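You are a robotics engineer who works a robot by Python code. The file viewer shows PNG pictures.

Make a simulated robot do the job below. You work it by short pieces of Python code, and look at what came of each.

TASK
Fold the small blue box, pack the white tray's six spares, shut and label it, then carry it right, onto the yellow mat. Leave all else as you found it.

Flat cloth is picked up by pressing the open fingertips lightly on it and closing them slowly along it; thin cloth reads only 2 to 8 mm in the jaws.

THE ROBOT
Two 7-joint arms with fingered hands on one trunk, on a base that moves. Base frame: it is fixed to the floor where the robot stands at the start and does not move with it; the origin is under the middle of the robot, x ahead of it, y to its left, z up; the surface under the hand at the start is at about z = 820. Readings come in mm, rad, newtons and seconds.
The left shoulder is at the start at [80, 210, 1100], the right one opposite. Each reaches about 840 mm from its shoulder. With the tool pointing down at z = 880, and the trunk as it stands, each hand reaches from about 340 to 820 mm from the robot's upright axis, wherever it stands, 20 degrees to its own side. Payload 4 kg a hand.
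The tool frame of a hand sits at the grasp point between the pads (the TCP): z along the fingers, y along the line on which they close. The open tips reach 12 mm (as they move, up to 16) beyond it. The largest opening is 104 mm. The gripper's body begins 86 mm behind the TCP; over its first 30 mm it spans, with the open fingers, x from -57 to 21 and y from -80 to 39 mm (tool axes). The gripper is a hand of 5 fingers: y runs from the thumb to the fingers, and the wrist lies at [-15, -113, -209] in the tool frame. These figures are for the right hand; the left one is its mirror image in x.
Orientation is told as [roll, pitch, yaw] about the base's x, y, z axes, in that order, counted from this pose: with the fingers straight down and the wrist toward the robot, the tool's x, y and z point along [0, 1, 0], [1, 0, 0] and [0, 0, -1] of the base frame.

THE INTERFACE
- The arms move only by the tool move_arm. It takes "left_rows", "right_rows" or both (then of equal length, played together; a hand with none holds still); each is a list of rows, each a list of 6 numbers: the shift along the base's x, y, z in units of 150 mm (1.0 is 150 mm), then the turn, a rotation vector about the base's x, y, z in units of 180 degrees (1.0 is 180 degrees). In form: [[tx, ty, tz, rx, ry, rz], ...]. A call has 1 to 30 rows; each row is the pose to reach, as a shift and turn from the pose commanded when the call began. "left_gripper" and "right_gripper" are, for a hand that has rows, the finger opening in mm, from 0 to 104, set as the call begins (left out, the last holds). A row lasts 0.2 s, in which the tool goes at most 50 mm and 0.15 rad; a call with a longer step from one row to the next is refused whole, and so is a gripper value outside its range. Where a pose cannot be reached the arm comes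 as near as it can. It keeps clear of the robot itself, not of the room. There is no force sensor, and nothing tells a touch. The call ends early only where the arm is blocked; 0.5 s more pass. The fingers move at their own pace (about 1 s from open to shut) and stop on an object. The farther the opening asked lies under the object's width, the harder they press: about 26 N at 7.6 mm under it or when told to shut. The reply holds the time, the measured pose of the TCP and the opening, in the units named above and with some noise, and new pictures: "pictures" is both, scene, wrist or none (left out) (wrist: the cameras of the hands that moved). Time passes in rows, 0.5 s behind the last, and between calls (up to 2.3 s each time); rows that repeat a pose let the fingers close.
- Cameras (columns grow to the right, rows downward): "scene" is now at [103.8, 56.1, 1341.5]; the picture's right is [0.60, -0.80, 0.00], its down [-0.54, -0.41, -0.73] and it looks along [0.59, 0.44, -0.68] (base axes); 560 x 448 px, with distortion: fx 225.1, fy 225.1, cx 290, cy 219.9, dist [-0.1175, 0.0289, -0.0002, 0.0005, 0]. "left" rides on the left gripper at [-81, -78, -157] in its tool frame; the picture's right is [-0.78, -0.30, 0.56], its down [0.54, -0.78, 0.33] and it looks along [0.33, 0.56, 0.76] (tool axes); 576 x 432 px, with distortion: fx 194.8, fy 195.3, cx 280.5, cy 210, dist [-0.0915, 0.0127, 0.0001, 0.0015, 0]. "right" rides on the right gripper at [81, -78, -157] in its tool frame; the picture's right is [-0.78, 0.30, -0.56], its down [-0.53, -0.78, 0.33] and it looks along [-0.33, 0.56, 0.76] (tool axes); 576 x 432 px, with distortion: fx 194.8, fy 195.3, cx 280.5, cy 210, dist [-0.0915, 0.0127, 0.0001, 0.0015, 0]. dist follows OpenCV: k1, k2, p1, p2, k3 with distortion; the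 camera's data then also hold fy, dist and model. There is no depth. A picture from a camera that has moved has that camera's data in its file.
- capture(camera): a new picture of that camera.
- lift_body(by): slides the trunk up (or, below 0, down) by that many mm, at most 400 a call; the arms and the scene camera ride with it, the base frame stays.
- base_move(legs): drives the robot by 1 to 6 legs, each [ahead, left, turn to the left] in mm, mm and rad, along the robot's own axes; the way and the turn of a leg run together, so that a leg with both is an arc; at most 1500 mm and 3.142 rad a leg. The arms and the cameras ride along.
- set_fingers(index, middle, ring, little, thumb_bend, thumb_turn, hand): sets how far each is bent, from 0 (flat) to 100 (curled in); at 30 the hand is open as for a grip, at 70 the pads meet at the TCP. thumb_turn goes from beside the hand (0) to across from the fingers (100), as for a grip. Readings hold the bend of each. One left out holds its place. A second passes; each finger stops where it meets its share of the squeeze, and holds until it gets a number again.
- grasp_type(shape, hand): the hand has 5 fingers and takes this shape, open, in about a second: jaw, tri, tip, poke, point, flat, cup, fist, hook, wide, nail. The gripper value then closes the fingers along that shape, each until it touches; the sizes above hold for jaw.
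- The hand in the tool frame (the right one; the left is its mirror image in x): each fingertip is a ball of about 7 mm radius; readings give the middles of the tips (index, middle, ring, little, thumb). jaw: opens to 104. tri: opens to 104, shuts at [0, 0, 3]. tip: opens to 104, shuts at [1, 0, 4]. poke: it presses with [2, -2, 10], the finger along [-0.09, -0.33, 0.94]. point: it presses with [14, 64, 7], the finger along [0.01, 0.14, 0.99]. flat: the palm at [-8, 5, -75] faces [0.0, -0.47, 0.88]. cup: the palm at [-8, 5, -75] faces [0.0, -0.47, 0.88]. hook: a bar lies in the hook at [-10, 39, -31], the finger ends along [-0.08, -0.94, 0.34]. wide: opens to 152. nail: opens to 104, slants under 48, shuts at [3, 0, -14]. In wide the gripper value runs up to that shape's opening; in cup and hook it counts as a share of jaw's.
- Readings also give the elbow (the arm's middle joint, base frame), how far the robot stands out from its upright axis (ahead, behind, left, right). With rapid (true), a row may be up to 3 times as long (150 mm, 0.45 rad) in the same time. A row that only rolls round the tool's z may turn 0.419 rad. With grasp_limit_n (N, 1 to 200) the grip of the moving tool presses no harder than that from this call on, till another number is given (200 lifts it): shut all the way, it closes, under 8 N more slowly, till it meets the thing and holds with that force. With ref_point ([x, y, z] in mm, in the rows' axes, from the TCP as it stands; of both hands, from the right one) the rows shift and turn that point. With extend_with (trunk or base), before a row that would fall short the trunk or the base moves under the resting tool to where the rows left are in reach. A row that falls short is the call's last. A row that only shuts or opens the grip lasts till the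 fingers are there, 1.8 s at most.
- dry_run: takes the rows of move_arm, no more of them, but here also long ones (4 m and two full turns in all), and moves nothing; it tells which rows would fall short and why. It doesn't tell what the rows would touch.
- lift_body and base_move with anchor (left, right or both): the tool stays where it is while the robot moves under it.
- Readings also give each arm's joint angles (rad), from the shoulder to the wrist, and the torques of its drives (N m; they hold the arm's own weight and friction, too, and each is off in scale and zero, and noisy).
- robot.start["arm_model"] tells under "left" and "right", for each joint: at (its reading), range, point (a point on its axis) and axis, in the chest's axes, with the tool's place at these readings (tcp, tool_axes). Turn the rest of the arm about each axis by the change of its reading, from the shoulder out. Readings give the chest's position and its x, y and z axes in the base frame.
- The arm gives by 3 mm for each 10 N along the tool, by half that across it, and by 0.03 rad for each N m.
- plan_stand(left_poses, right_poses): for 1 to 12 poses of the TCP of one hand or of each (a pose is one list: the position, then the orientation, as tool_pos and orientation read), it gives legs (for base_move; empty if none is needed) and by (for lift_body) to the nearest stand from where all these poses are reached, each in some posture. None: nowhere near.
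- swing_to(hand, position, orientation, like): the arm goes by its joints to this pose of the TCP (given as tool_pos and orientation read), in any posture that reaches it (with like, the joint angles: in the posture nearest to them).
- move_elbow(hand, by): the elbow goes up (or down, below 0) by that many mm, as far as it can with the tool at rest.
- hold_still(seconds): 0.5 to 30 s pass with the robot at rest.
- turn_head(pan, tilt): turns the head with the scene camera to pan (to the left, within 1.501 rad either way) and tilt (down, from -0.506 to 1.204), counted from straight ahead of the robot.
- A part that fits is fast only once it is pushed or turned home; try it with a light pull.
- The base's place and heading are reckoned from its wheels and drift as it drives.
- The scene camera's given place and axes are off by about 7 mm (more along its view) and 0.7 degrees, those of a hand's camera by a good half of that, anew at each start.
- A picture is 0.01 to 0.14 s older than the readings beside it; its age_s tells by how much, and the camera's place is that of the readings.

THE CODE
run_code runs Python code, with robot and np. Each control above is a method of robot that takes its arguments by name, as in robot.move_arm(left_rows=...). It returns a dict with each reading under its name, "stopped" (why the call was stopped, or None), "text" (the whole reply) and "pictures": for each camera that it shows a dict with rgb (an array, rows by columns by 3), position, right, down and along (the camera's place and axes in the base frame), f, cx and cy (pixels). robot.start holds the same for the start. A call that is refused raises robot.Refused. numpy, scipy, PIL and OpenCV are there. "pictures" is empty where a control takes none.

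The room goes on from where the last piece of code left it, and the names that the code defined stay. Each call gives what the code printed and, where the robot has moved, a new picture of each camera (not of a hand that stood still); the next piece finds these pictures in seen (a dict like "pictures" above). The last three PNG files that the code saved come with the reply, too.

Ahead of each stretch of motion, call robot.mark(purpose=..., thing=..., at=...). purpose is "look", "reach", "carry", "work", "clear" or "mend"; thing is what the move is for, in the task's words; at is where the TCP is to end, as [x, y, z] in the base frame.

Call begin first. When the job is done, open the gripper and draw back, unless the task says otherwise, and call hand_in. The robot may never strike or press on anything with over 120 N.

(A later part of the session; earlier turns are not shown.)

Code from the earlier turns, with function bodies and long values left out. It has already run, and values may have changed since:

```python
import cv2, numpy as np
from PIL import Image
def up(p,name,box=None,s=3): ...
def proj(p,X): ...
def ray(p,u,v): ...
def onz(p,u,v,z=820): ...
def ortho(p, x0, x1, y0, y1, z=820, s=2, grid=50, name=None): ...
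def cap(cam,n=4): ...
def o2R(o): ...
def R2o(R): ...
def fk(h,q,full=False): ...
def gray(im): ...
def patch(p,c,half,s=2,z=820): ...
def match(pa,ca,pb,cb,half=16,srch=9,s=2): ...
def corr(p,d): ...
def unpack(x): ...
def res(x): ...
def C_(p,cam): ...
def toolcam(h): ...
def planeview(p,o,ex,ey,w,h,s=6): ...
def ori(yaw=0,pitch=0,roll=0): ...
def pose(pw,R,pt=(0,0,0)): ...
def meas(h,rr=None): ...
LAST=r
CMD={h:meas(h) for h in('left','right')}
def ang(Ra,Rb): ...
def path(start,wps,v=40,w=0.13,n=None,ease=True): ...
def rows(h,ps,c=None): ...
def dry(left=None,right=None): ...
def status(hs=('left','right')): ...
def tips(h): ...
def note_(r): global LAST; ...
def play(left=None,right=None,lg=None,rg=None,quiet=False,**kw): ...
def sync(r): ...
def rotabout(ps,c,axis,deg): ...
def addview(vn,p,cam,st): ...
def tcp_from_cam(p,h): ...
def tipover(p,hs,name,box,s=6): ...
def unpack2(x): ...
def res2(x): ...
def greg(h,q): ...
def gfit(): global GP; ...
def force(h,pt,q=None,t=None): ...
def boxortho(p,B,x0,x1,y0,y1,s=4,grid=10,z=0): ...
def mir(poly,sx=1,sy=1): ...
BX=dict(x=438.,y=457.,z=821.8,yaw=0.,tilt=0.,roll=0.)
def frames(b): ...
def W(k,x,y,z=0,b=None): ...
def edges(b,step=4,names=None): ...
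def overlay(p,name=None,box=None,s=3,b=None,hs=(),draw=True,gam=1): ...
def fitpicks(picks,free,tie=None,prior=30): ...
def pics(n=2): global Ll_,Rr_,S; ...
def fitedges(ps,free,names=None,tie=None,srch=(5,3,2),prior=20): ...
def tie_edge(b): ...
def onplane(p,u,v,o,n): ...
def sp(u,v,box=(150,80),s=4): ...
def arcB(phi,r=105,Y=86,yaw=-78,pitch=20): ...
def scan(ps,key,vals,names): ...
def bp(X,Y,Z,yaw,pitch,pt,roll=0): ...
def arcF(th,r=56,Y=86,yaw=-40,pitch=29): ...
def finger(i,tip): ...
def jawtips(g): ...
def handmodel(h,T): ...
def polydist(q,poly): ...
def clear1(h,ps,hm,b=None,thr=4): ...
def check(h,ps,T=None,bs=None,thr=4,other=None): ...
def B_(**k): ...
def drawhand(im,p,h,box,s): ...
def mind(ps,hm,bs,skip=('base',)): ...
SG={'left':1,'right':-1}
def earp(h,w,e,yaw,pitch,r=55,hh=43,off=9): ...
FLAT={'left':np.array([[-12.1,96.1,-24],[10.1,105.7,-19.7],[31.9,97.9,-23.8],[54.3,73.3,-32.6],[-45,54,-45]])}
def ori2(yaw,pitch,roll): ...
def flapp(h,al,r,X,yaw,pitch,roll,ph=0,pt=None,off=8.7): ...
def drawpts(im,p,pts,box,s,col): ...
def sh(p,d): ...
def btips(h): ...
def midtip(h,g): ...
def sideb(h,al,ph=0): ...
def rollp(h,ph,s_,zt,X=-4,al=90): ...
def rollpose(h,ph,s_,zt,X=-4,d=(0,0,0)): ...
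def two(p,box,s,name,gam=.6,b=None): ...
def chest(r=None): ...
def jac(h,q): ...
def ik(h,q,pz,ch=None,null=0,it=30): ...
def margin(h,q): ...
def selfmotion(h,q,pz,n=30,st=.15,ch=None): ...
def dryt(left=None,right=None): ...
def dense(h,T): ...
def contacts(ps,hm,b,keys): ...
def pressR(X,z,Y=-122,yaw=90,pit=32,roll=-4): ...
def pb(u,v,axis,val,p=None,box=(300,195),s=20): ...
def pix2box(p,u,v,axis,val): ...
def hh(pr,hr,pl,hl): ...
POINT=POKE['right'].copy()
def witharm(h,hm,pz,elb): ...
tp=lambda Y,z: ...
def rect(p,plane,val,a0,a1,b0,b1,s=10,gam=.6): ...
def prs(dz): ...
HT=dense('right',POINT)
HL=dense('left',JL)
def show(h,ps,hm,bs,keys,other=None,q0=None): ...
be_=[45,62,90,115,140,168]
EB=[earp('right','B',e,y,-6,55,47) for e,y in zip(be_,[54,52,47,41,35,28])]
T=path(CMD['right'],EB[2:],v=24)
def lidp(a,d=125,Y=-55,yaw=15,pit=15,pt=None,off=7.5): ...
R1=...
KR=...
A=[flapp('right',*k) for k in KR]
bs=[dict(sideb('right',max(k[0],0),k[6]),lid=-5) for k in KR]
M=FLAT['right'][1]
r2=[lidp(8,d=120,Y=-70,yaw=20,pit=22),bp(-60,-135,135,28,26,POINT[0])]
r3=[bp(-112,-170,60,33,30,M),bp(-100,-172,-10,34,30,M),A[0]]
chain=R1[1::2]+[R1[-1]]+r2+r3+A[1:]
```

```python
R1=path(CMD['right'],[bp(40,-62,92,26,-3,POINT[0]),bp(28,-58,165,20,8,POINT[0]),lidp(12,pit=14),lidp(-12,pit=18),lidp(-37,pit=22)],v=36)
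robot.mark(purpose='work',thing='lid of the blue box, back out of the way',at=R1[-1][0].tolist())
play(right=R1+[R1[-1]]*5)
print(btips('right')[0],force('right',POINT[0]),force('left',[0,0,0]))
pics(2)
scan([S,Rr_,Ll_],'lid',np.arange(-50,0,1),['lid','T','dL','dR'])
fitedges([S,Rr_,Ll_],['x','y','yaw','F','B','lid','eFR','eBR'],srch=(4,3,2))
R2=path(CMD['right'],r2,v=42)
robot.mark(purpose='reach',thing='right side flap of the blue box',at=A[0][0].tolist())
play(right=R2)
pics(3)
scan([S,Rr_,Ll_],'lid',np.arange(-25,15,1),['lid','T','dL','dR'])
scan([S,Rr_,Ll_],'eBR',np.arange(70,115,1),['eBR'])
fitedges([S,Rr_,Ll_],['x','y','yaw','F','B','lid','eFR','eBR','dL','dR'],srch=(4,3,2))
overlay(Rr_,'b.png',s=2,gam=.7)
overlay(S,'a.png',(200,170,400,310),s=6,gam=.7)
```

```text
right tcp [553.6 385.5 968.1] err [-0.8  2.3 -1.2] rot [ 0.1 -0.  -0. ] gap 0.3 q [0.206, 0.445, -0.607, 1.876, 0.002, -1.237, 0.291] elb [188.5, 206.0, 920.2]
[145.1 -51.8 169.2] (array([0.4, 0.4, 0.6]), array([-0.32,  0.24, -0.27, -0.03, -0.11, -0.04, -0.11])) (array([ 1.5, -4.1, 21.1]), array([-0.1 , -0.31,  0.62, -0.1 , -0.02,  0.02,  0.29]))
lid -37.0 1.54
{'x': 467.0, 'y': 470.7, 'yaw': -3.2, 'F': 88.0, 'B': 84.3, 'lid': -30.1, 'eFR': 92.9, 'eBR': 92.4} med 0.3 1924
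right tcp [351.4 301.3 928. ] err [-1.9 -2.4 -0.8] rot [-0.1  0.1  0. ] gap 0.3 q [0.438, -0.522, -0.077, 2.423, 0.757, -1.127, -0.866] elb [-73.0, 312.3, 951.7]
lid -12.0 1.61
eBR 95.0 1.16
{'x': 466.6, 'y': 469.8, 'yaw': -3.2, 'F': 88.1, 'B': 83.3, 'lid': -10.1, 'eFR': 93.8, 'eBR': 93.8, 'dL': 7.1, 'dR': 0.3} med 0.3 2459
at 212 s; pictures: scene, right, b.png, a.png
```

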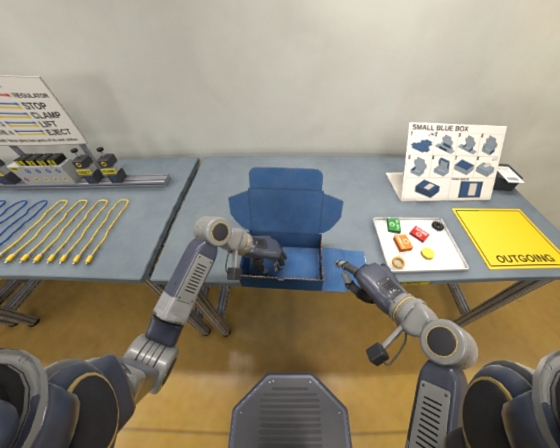

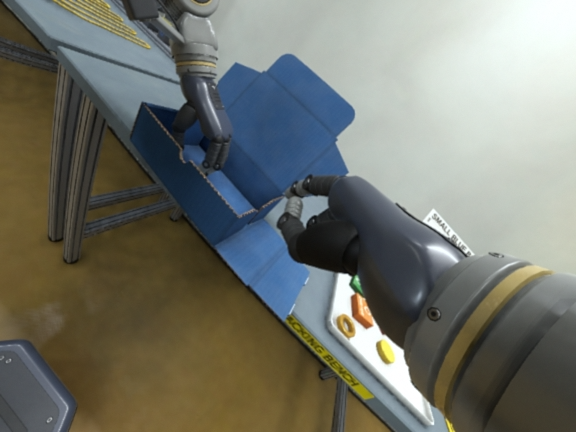

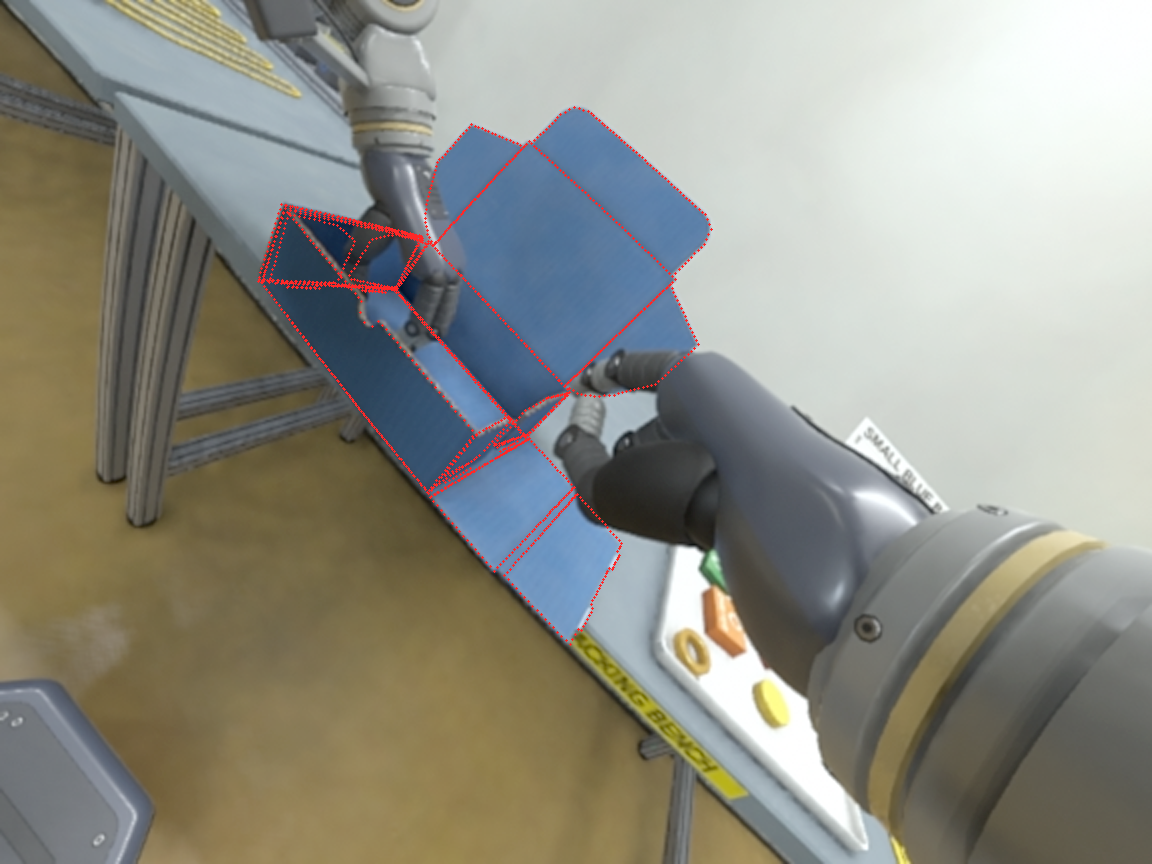

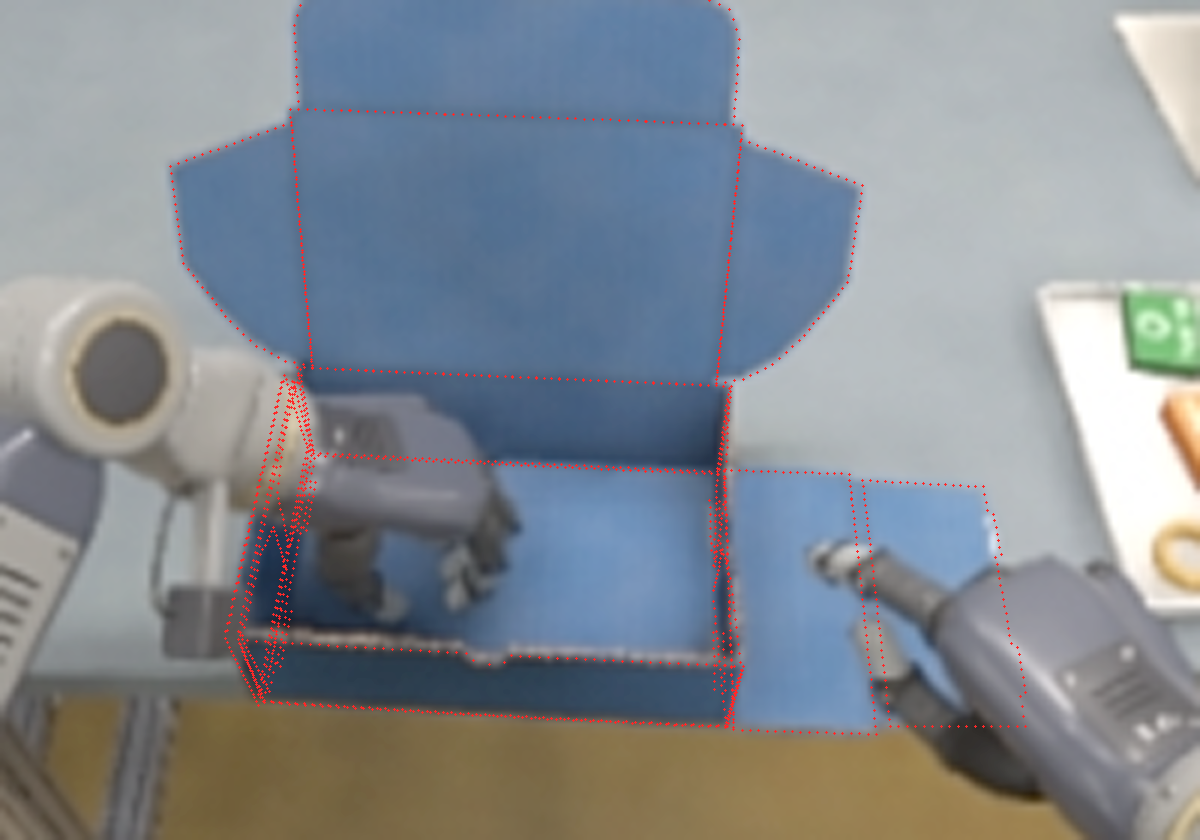

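```python
pics(8)
Image.fromarray(np.vstack([rect(p,'z',68.5,-90,90,90,130,s=7) for p in (Ll_,S)]+[rect(Rr_,'Y',108,-90,90,-10,80,s=7,gam=.45)])).save('a.png')
overlay(Ll_,'b.png',(170,280,380,380),s=6,gam=.5,draw=False)
```

```text
at 212 s; pictures: a.png, b.png
```

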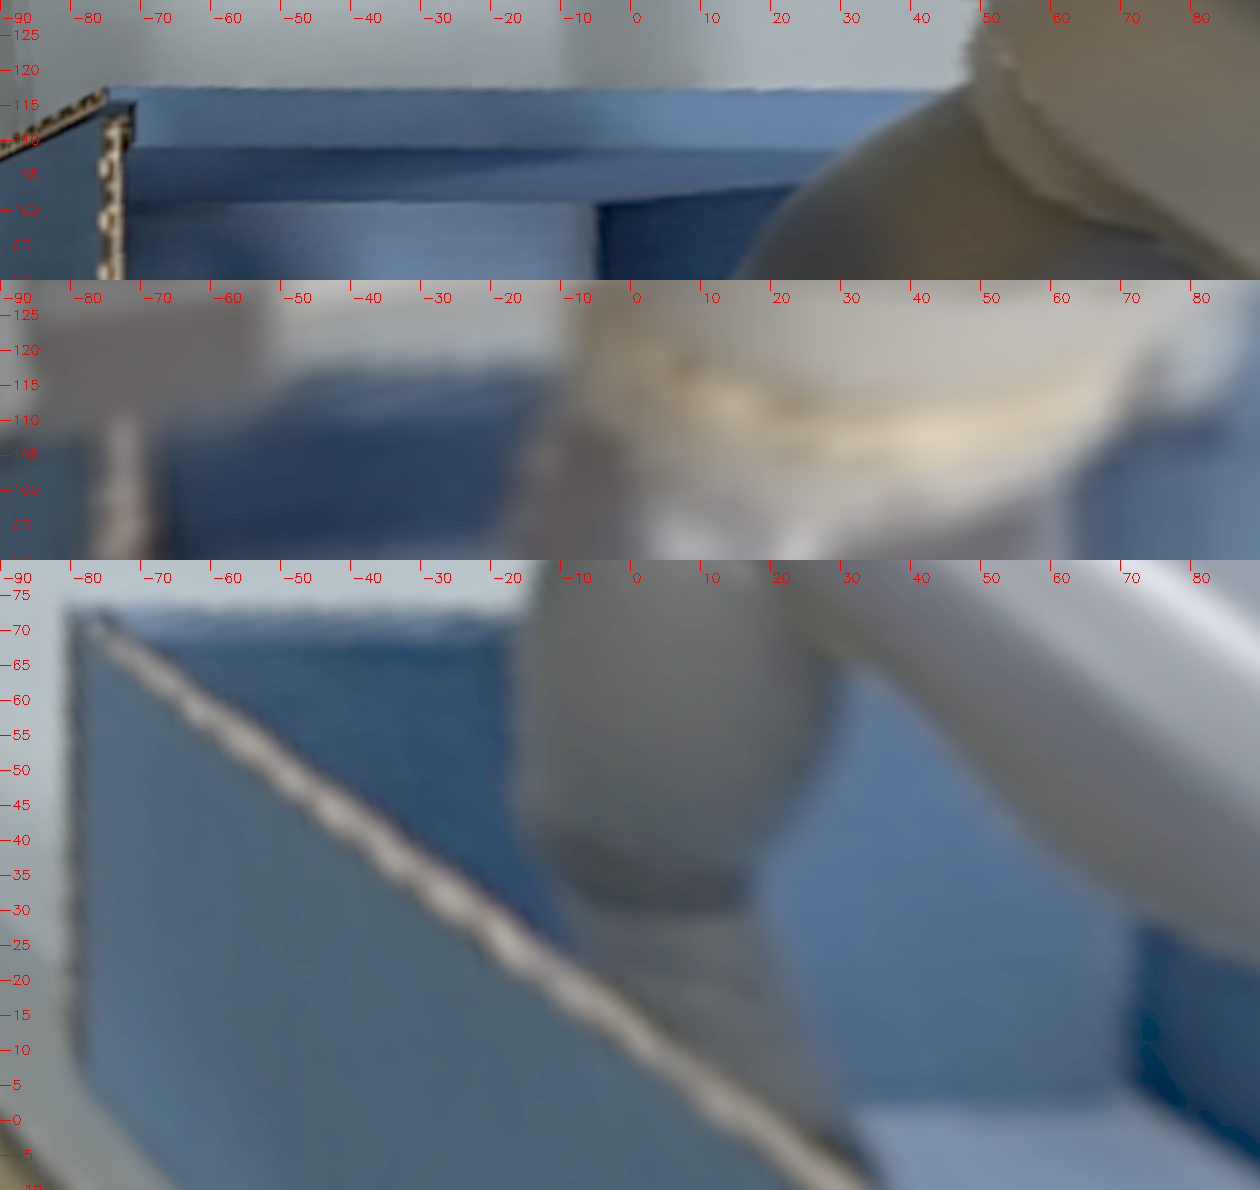

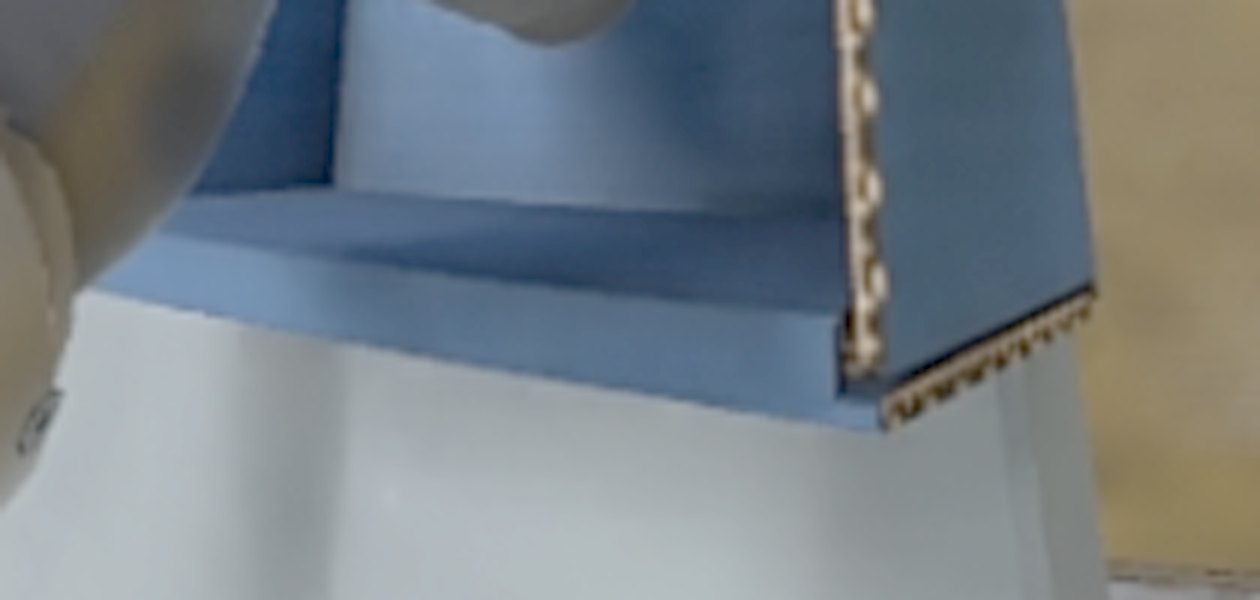

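```python
BX.update(oL=89,y=470.5)
r=note_(robot.grasp_type(shape='flat',hand='right'))
A=[flapp('right',*k) for k in KR]
r3=[bp(-108,-168,70,32,29,M),bp(-104,-172,-8,34,30,M),A[0]]
R3=path(CMD['right'],r3,v=40)
check('right',R3,T=FLAT['right'],thr=6)
print(dryt(right=R3+A[1:]))
play(right=R3)
print(LAST['right_fingertips'],tips('right'))
pics(3)
fitedges([S,Rr_,Ll_],['x','y','yaw','F','B','lid','eFR','eBR'],srch=(3,2))
print(btips('right'))
overlay(S,'a.png',(300,230,400,310),s=10,gam=.7,hs=('right',))
```

```text
every row is in reach
right tcp [313.7 272.1 738.5] err [ 0.9 -0.9  3.9] rot [0.2 0.5 0.1] gap 0.3 q [0.176, -0.606, 0.279, 1.74, 1.534, -0.927, -1.791] elb [-102.2, 278.2, 965.1]
[[11.5, 95.9, -25.0], [-11.7, 106.0, -18.8], [-31.9, 95.6, -20.1], [-53.9, 74.0, -35.7], [41.3, 57.0, -47.4]] [[368.9 317.9 807.9]
 [391.  304.1 807.3]
 [393.  281.8 803.1]
 [381.6 249.3 805.8]
 [315.1 320.4 808.3]]
{'x': 468.0, 'y': 470.6, 'yaw': -3.3, 'F': 87.8, 'B': 83.8, 'lid': -10.0, 'eFR': 92.9, 'eBR': 92.4} med 0.32 2387
[[ -90.2 -158.1  -13.7]
 [ -67.3 -170.6  -14.4]
 [ -64.1 -192.8  -18.6]
 [ -73.6 -225.9  -15.9]
 [-144.  -158.7  -13.2]]
at 216 s; pictures: scene, right, a.png
```

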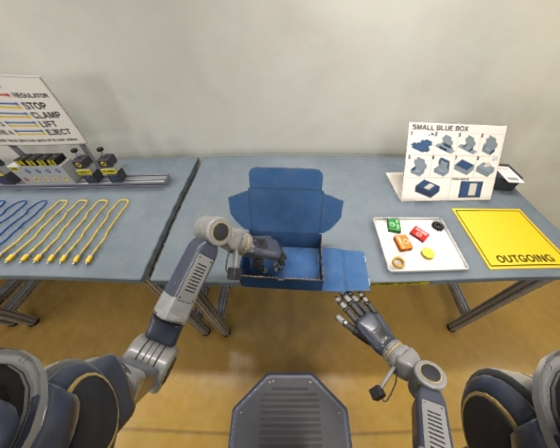

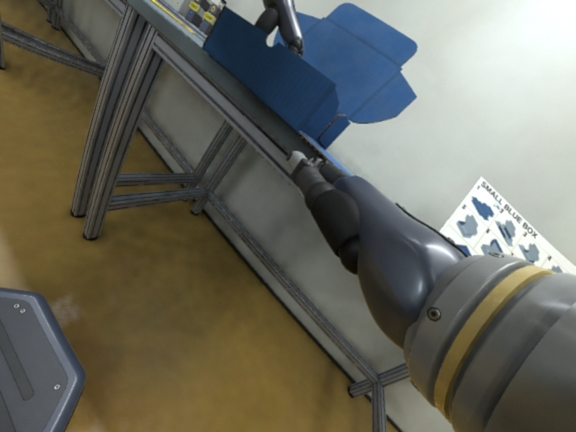

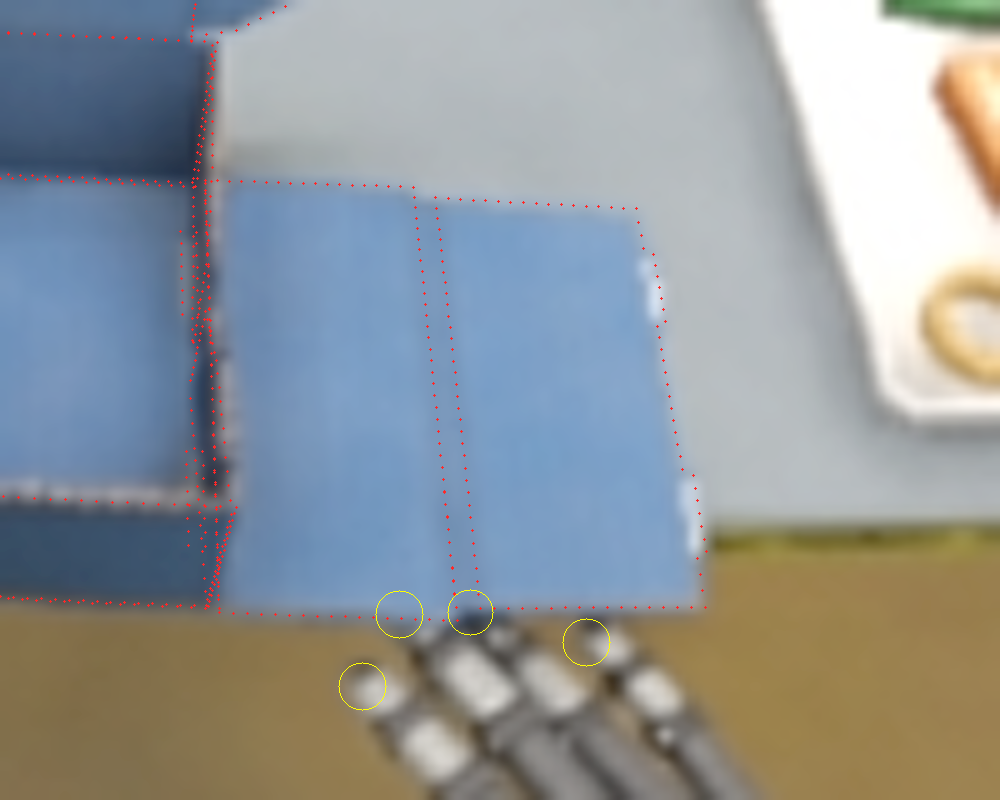

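```python
FLAT['right']=np.array(LAST['right_fingertips'],float); M=FLAT['right'][1]; HF=dense('right',FLAT['right'])
A=[flapp('right',*k) for k in KR]
P=path(CMD['right'],A[1:8],v=22,w=.12)
print(len(P),dryt(right=P+A[8:]))
robot.mark(purpose='work',thing='right side wall of the blue box',at=P[-1][0].tolist())
play(right=P)
print(btips('right'),force('right',M),force('left',[0,0,0]))
pics(3)
BX.update(oR=90,sR=12,iR=10)
scan([S,Rr_,Ll_],'sR',np.arange(-20,50,1),['iR'])
fitedges([S,Rr_,Ll_],['x','y','yaw','F','B','lid','eFR','eBR','oR','sR','iR'],srch=(4,3,2))
overlay(Ll_,'b.png',(180,10,380,210),s=5,gam=.7,hs=('right',))
overlay(S,'a.png',(220,170,420,310),s=6,gam=.7,hs=('right',))
```

```text
15 every row is in reach
right tcp [429.7 274.6 893.4] err [ 2.  -1.4 -1.9] rot [-0.1  0.  -0. ] gap 0.3 q [0.536, 0.436, -0.199, 1.555, 1.141, -1.963, -1.332] elb [171.0, 180.9, 919.6]
[[ -32.8 -113.7  125.2]
 [ -10.5 -104.6  128. ]
 [   9.7 -114.9  120.1]
 [  30.4 -141.4  128.2]
 [ -65.7 -156.2  134.3]] (array([ 0. , -1.5,  0.2]), array([ 0.02,  0.71, -0.4 , -0.86,  0.02, -0.02, -0.11])) (array([ 0.3, -1.8, 20.6]), array([-0.39, -0.05,  0.51, -0.11, -0.05, -0.01,  0.25]))
sR 12.0 1.44
{'x': 468.2, 'y': 470.9, 'yaw': -3.2, 'F': 87.9, 'B': 83.5, 'lid': -9.4, 'eFR': 93.9, 'eBR': 91.5, 'oR': 89.5, 'sR': 2.8, 'iR': 19.8} med 0.29 2394
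at 220 s; pictures: scene, right, b.png, a.png
```

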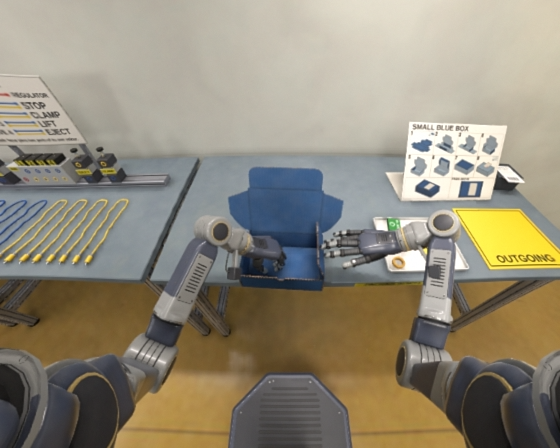

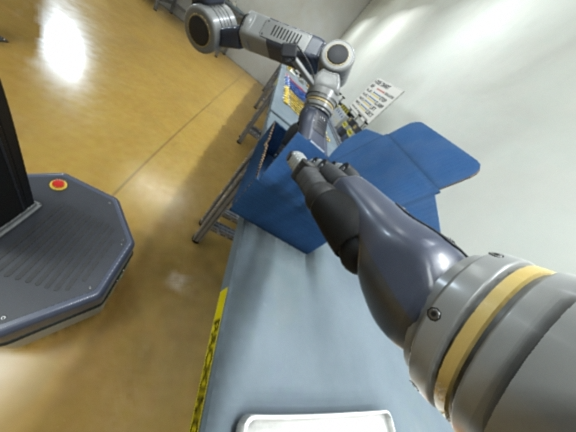

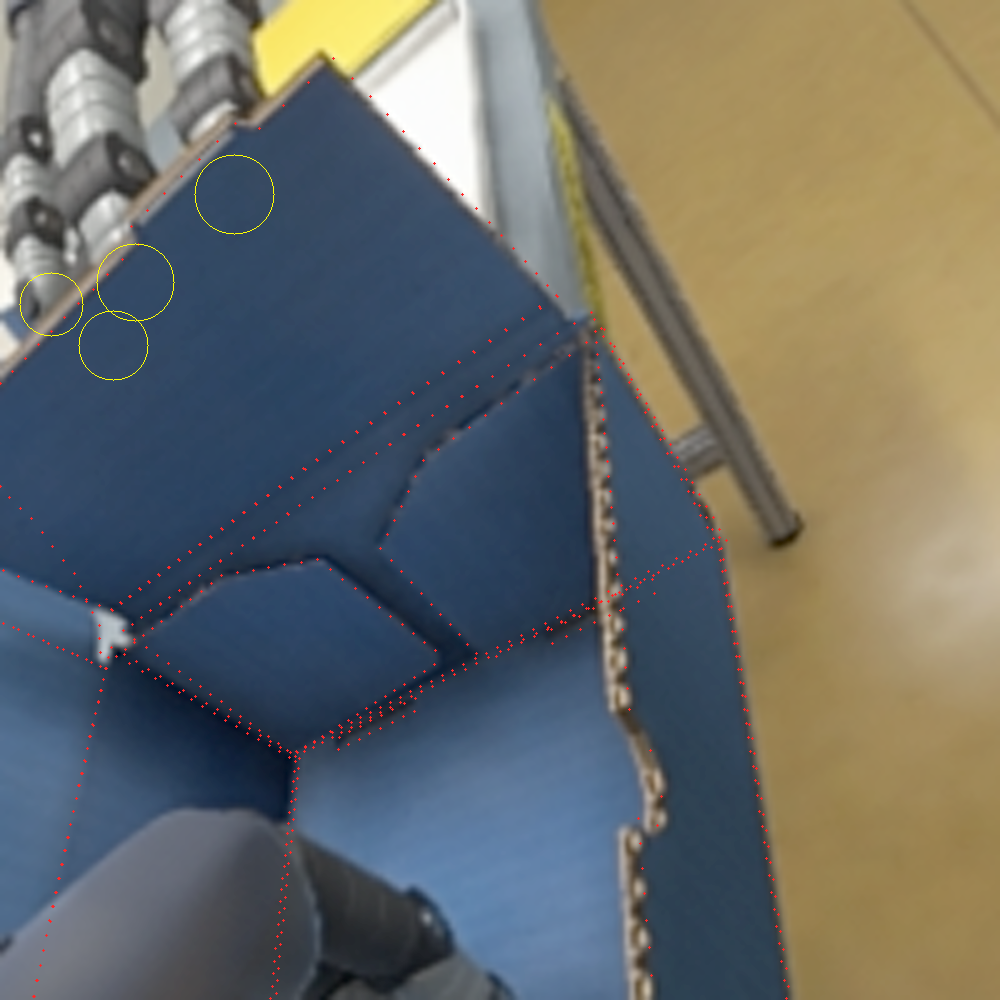

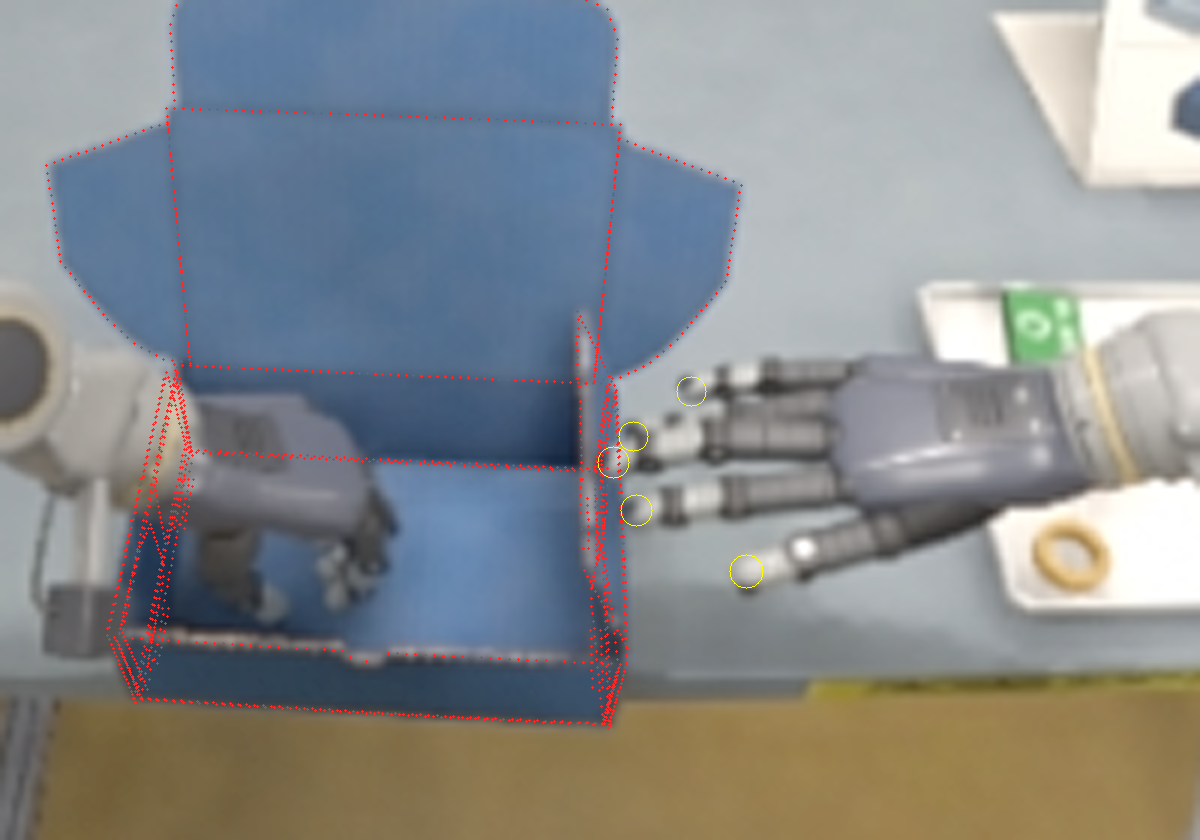

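```python
K1=[(90,124,-12,88,14,0,50),(90,126,-14,88,10,0,80)]
P=path(CMD['right'],[flapp('right',*k) for k in K1],v=16,w=.1)
print(dryt(right=P))
robot.mark(purpose='work',thing='right side wall of the blue box',at=P[-1][0].tolist())
play(right=P)
print(btips('right'),force('right',M))
r=note_(robot.grasp_type(shape='wide',hand='right'))
print(LAST['right_fingertips'],btips('right'),force('right',M))
pics(3)
BX.update(oR=83,sR=45,iR=45)
fitedges([S,Rr_,Ll_],['x','y','yaw','F','B','lid','oR','sR','iR'],srch=(6,4,3,2))
overlay(Ll_,'b.png',(180,10,380,210),s=5,gam=.6,hs=('right',))
overlay(S,'a.png',(220,170,420,310),s=6,gam=.7,hs=('right',))
```

```text
every row is in reach
right tcp [430.3 309.6 874.6] err [ 0.7 -0.1  0.6] rot [ 0.3 -0.  -0.1] gap 0.3 q [0.449, 0.412, -0.283, 1.607, 1.004, -1.887, -1.271] elb [168.2, 194.6, 917.9]
[[ -35.8  -72.8   94.8]
 [ -12.5  -62.7   91.2]
 [   6.6  -74.    89.6]
 [  27.8  -98.8  101. ]
 [ -68.  -114.1  109.7]] (array([ 1.3, -1.1,  1.1]), array([ 0.13,  0.21, -0.14, -0.53,  0.04,  0.01, -0.08]))
[[5.7, 83.9, -15.1], [-11.0, 86.3, -14.7], [-27.8, 83.1, -16.1], [-46.6, 77.5, -38.3], [9.5, -76.1, -8.7]] [[ -32.5  -84.    82.7]
 [ -15.8  -82.1   82.6]
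 [   0.9  -86.1   83.4]
 [  19.4  -96.2  104.2]
 [ -41.8 -240.1   47.7]] (array([0. , 1.3, 1.7]), array([-0.04,  0.1 ,  0.02, -0.18,  0.01,  0.  , -0.04]))
{'x': 467.9, 'y': 469.6, 'yaw': -3.2, 'F': 87.9, 'B': 84.0, 'lid': -10.7, 'oR': 79.0, 'sR': 66.0, 'iR': 29.4} med 0.31 2199
at 223 s; pictures: scene, right, b.png, a.png
```

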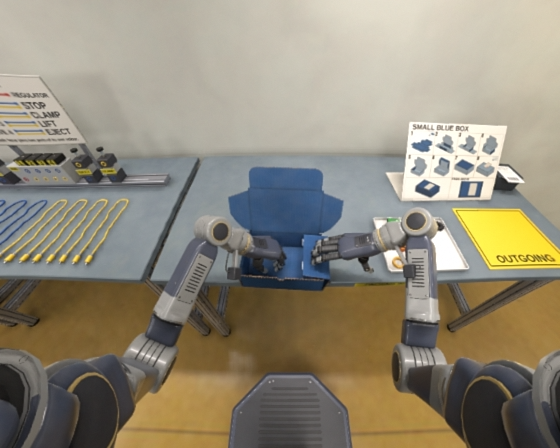

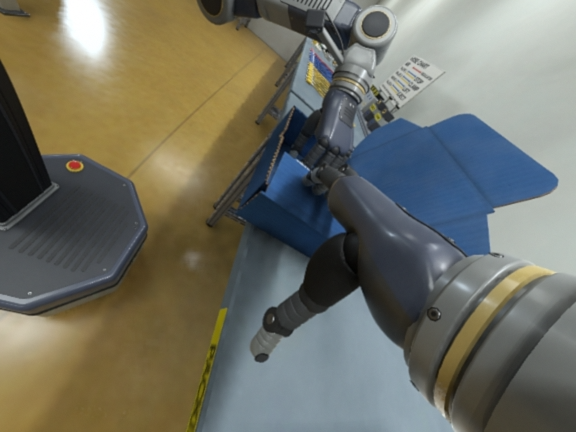

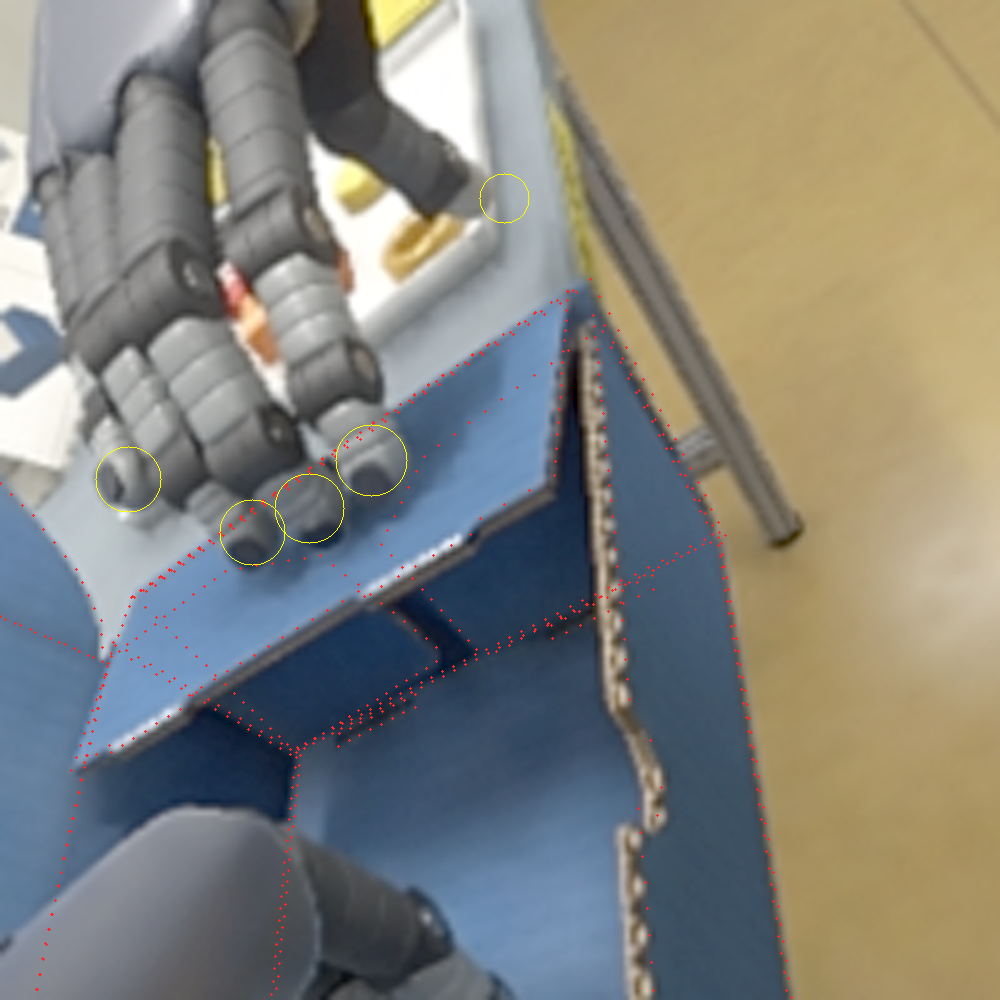

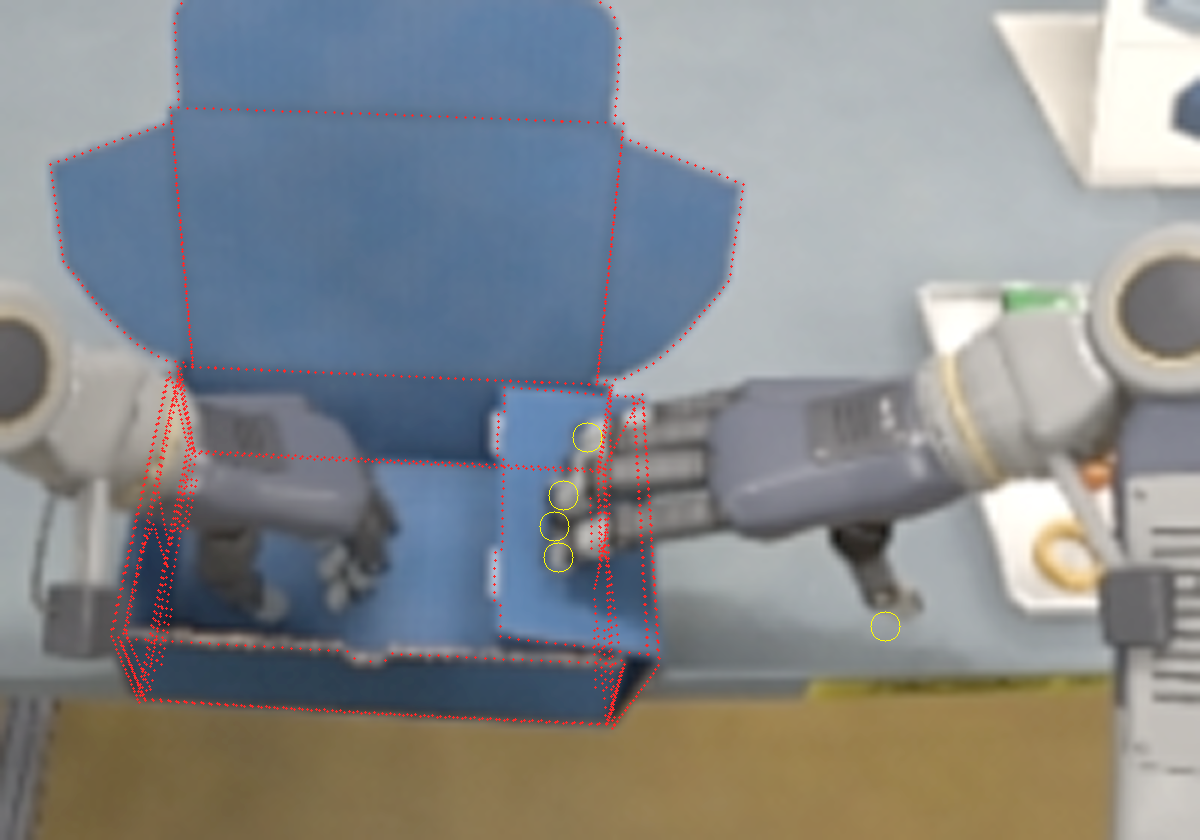

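```python
Rb,tb=frames(BX)['base']
f0=(CMD['right'][0]+CMD['right'][1]@midtip('right',152)-tb)@Rb; print(f0)
f1,g1,p1=rollp('right',105,45,48,X=0)
P=[]
for t in np.arange(1,8)*.2:
    u=t/1.4; g=152+(g1-152)*u
    f=f0*(1-u)+f1*u+np.array([0,4*np.sin(np.pi*u),0]); pit=10+(p1-10)*u**2
    P.append(bp(f[0],f[1],f[2],88+2*u,pit,midtip('right',g)))
print(dryt(right=P))
robot.mark(purpose='work',thing='right side wall of the blue box',at=P[-1][0].tolist())
play(right=P,rg=float(g1),grasp_limit_n=16)
print(LAST['right_fingertips'],LAST['right_bend'],btips('right'),force('right',[0,0,0]))
pics(3)
BX.update(oR=88,sR=55,iR=50)
fitedges([S,Rr_,Ll_],['x','y','yaw','F','B','lid','oR','sR','iR'],srch=(6,4,3,2))
overlay(Ll_,'b.png',(180,30,380,210),s=5,gam=.6,hs=('right',))
overlay(Rr_,'a.png',(200,120,380,300),s=5,gam=.6,hs=('right',))
```

```text
[-15.3375 -82.5495  78.4001]
every row is in reach
right tcp [451.  378.3 885.8] err [-0.5  3.   1.7] rot [-0.2  0.2  0.1] gap 55.4 q [0.311, 0.452, -0.284, 1.508, 1.112, -1.742, -1.232] elb [184.7, 201.8, 919.4]
[[5.2, 31.9, 4.3], [-10.9, 32.2, 3.8], [-26.8, 32.1, -0.4], [-41.9, 33.9, -12.2], [0.0, -37.5, 3.2]] [51.0, 51.0, 51.0, 51.0, 46.0, 100.0] [[ -16.9  -60.4   69.7]
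 [  -0.8  -60.2   70.2]
 [  15.1  -61.7   74.1]
 [  30.3  -63.5   85.8]
 [ -11.7 -126.7   49.3]] (array([-0.2,  0.8,  1.9]), array([-0.11,  0.51, -0.02, -0.74,  0.05, -0.07, -0.16]))
{'x': 467.6, 'y': 468.6, 'yaw': -3.2, 'F': 88.3, 'B': 83.5, 'lid': -9.9, 'oR': 90.1, 'sR': 58.8, 'iR': 46.3} med 0.33 2128
at 225 s; pictures: scene, right, b.png, a.png
```

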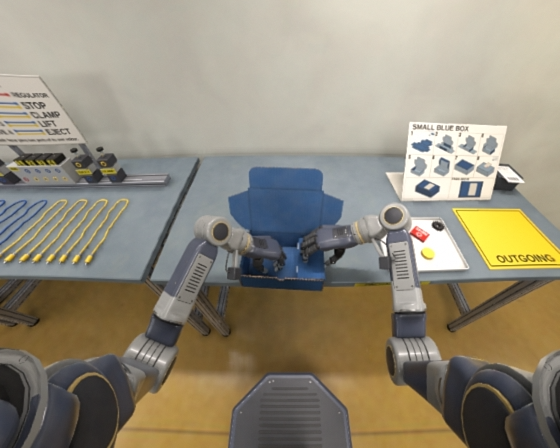

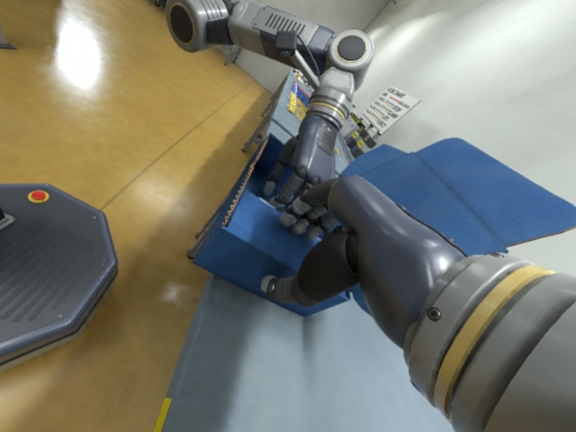

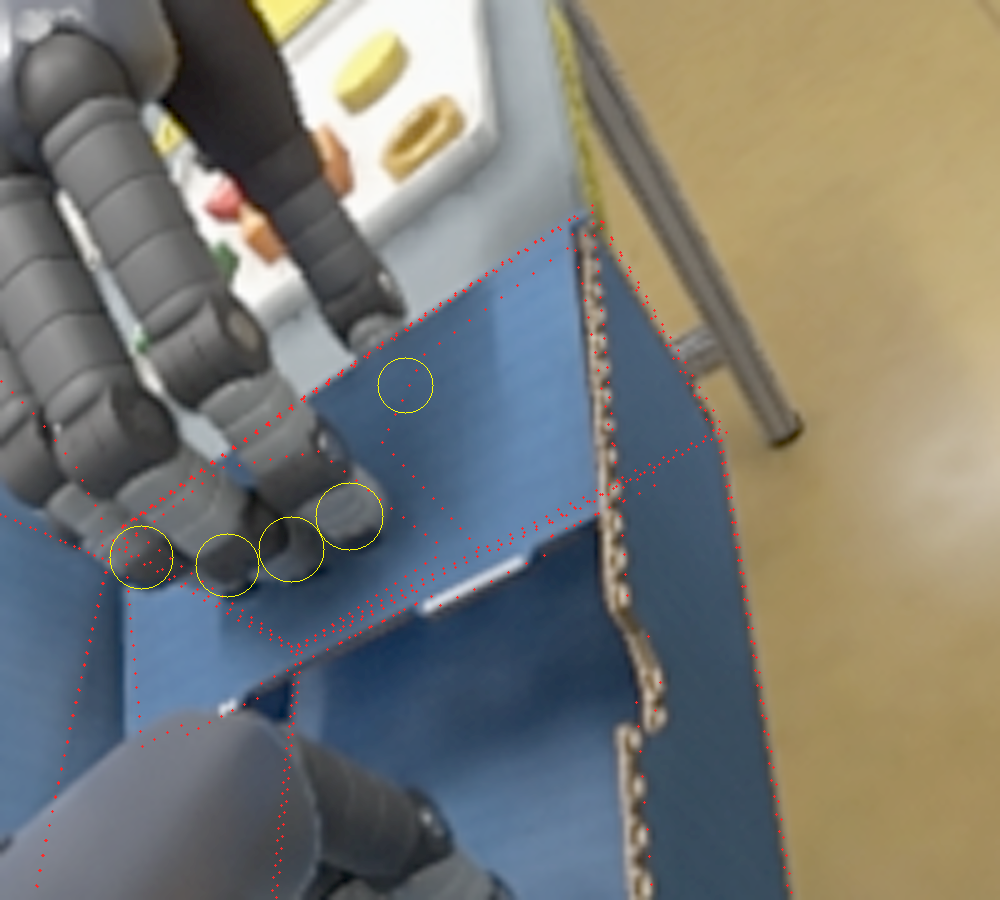

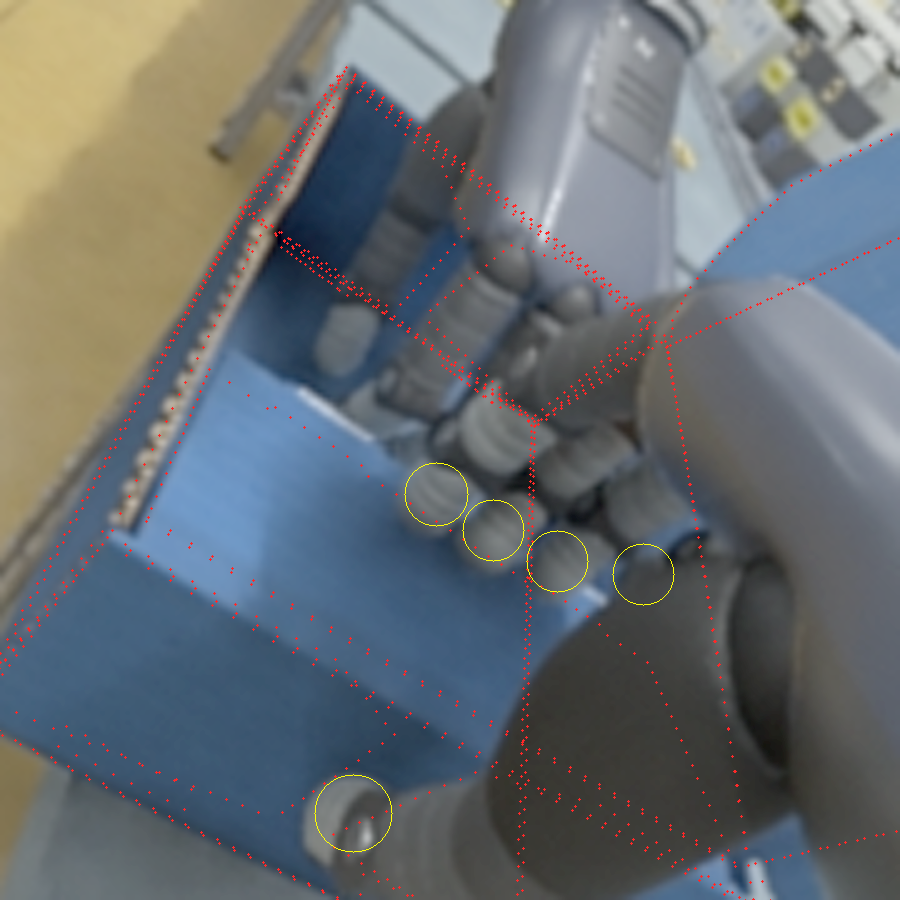

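```python
BX['y']=470
def rollpose(h,ph,s_,zt,X=-4,d=(0,0,0)):
    f,g,pit=rollp(h,ph,s_,zt,X); return sh(bp(f[0],f[1],f[2],-SG[h]*90,pit,midtip(h,g)),d),g
w1,g1=rollpose('right',128,47,46,X=2,d=(0,-1.5,0)); w2,g2=rollpose('right',150,46,37,X=2,d=(0,-1,0))
P=path(CMD['right'],[w1,w2],n=5,ease=False); print(g1,g2,dryt(right=P))
play(right=P,rg=float(g2))
print(LAST['right_fingertips'],btips('right'),force('right',[0,0,0]))
pics(3)
BX.update(oR=89,sR=72,iR=76)
fitedges([S,Rr_,Ll_],['x','y','yaw','F','B','lid','oR','sR','iR'],srch=(6,4,3,2))
overlay(Ll_,'b.png',(180,30,380,210),s=5,gam=.6,hs=('right',))
Image.fromarray(rect(Rr_,'z',68.5,-90,30,-130,-85)).save('a.png')
```

```text
41.90813540760897 30.441339137008057 every row is in reach
right tcp [454.2 369.1 862.2] err [ 1.3 -0.1  1. ] rot [-0.  -0.1  0.1] gap 27.7 q [0.234, 0.539, -0.44, 1.534, 0.789, -1.791, -1.073] elb [208.9, 201.2, 935.0]
[[5.8, 19.8, 4.9], [-11.1, 20.8, 3.8], [-26.8, 20.3, -0.1], [-41.8, 20.7, -11.8], [0.1, -23.3, 3.2]] [[ -13.4  -82.2   33.7]
 [   3.4  -81.    34.7]
 [  19.1  -81.2   38.6]
 [  34.1  -79.7   50.3]
 [  -7.7 -124.9   39.1]] (array([0. , 0.9, 2.2]), array([-0.86,  1.04, -0.19, -0.94, -0.06, -0.12, -0.03]))
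{'x': 467.8, 'y': 469.7, 'yaw': -3.1, 'F': 87.8, 'B': 84.8, 'lid': -9.9, 'oR': 89.9, 'sR': 59.8, 'iR': 86.2} med 0.37 2022
at 226 s; pictures: scene, right, b.png, a.png
```

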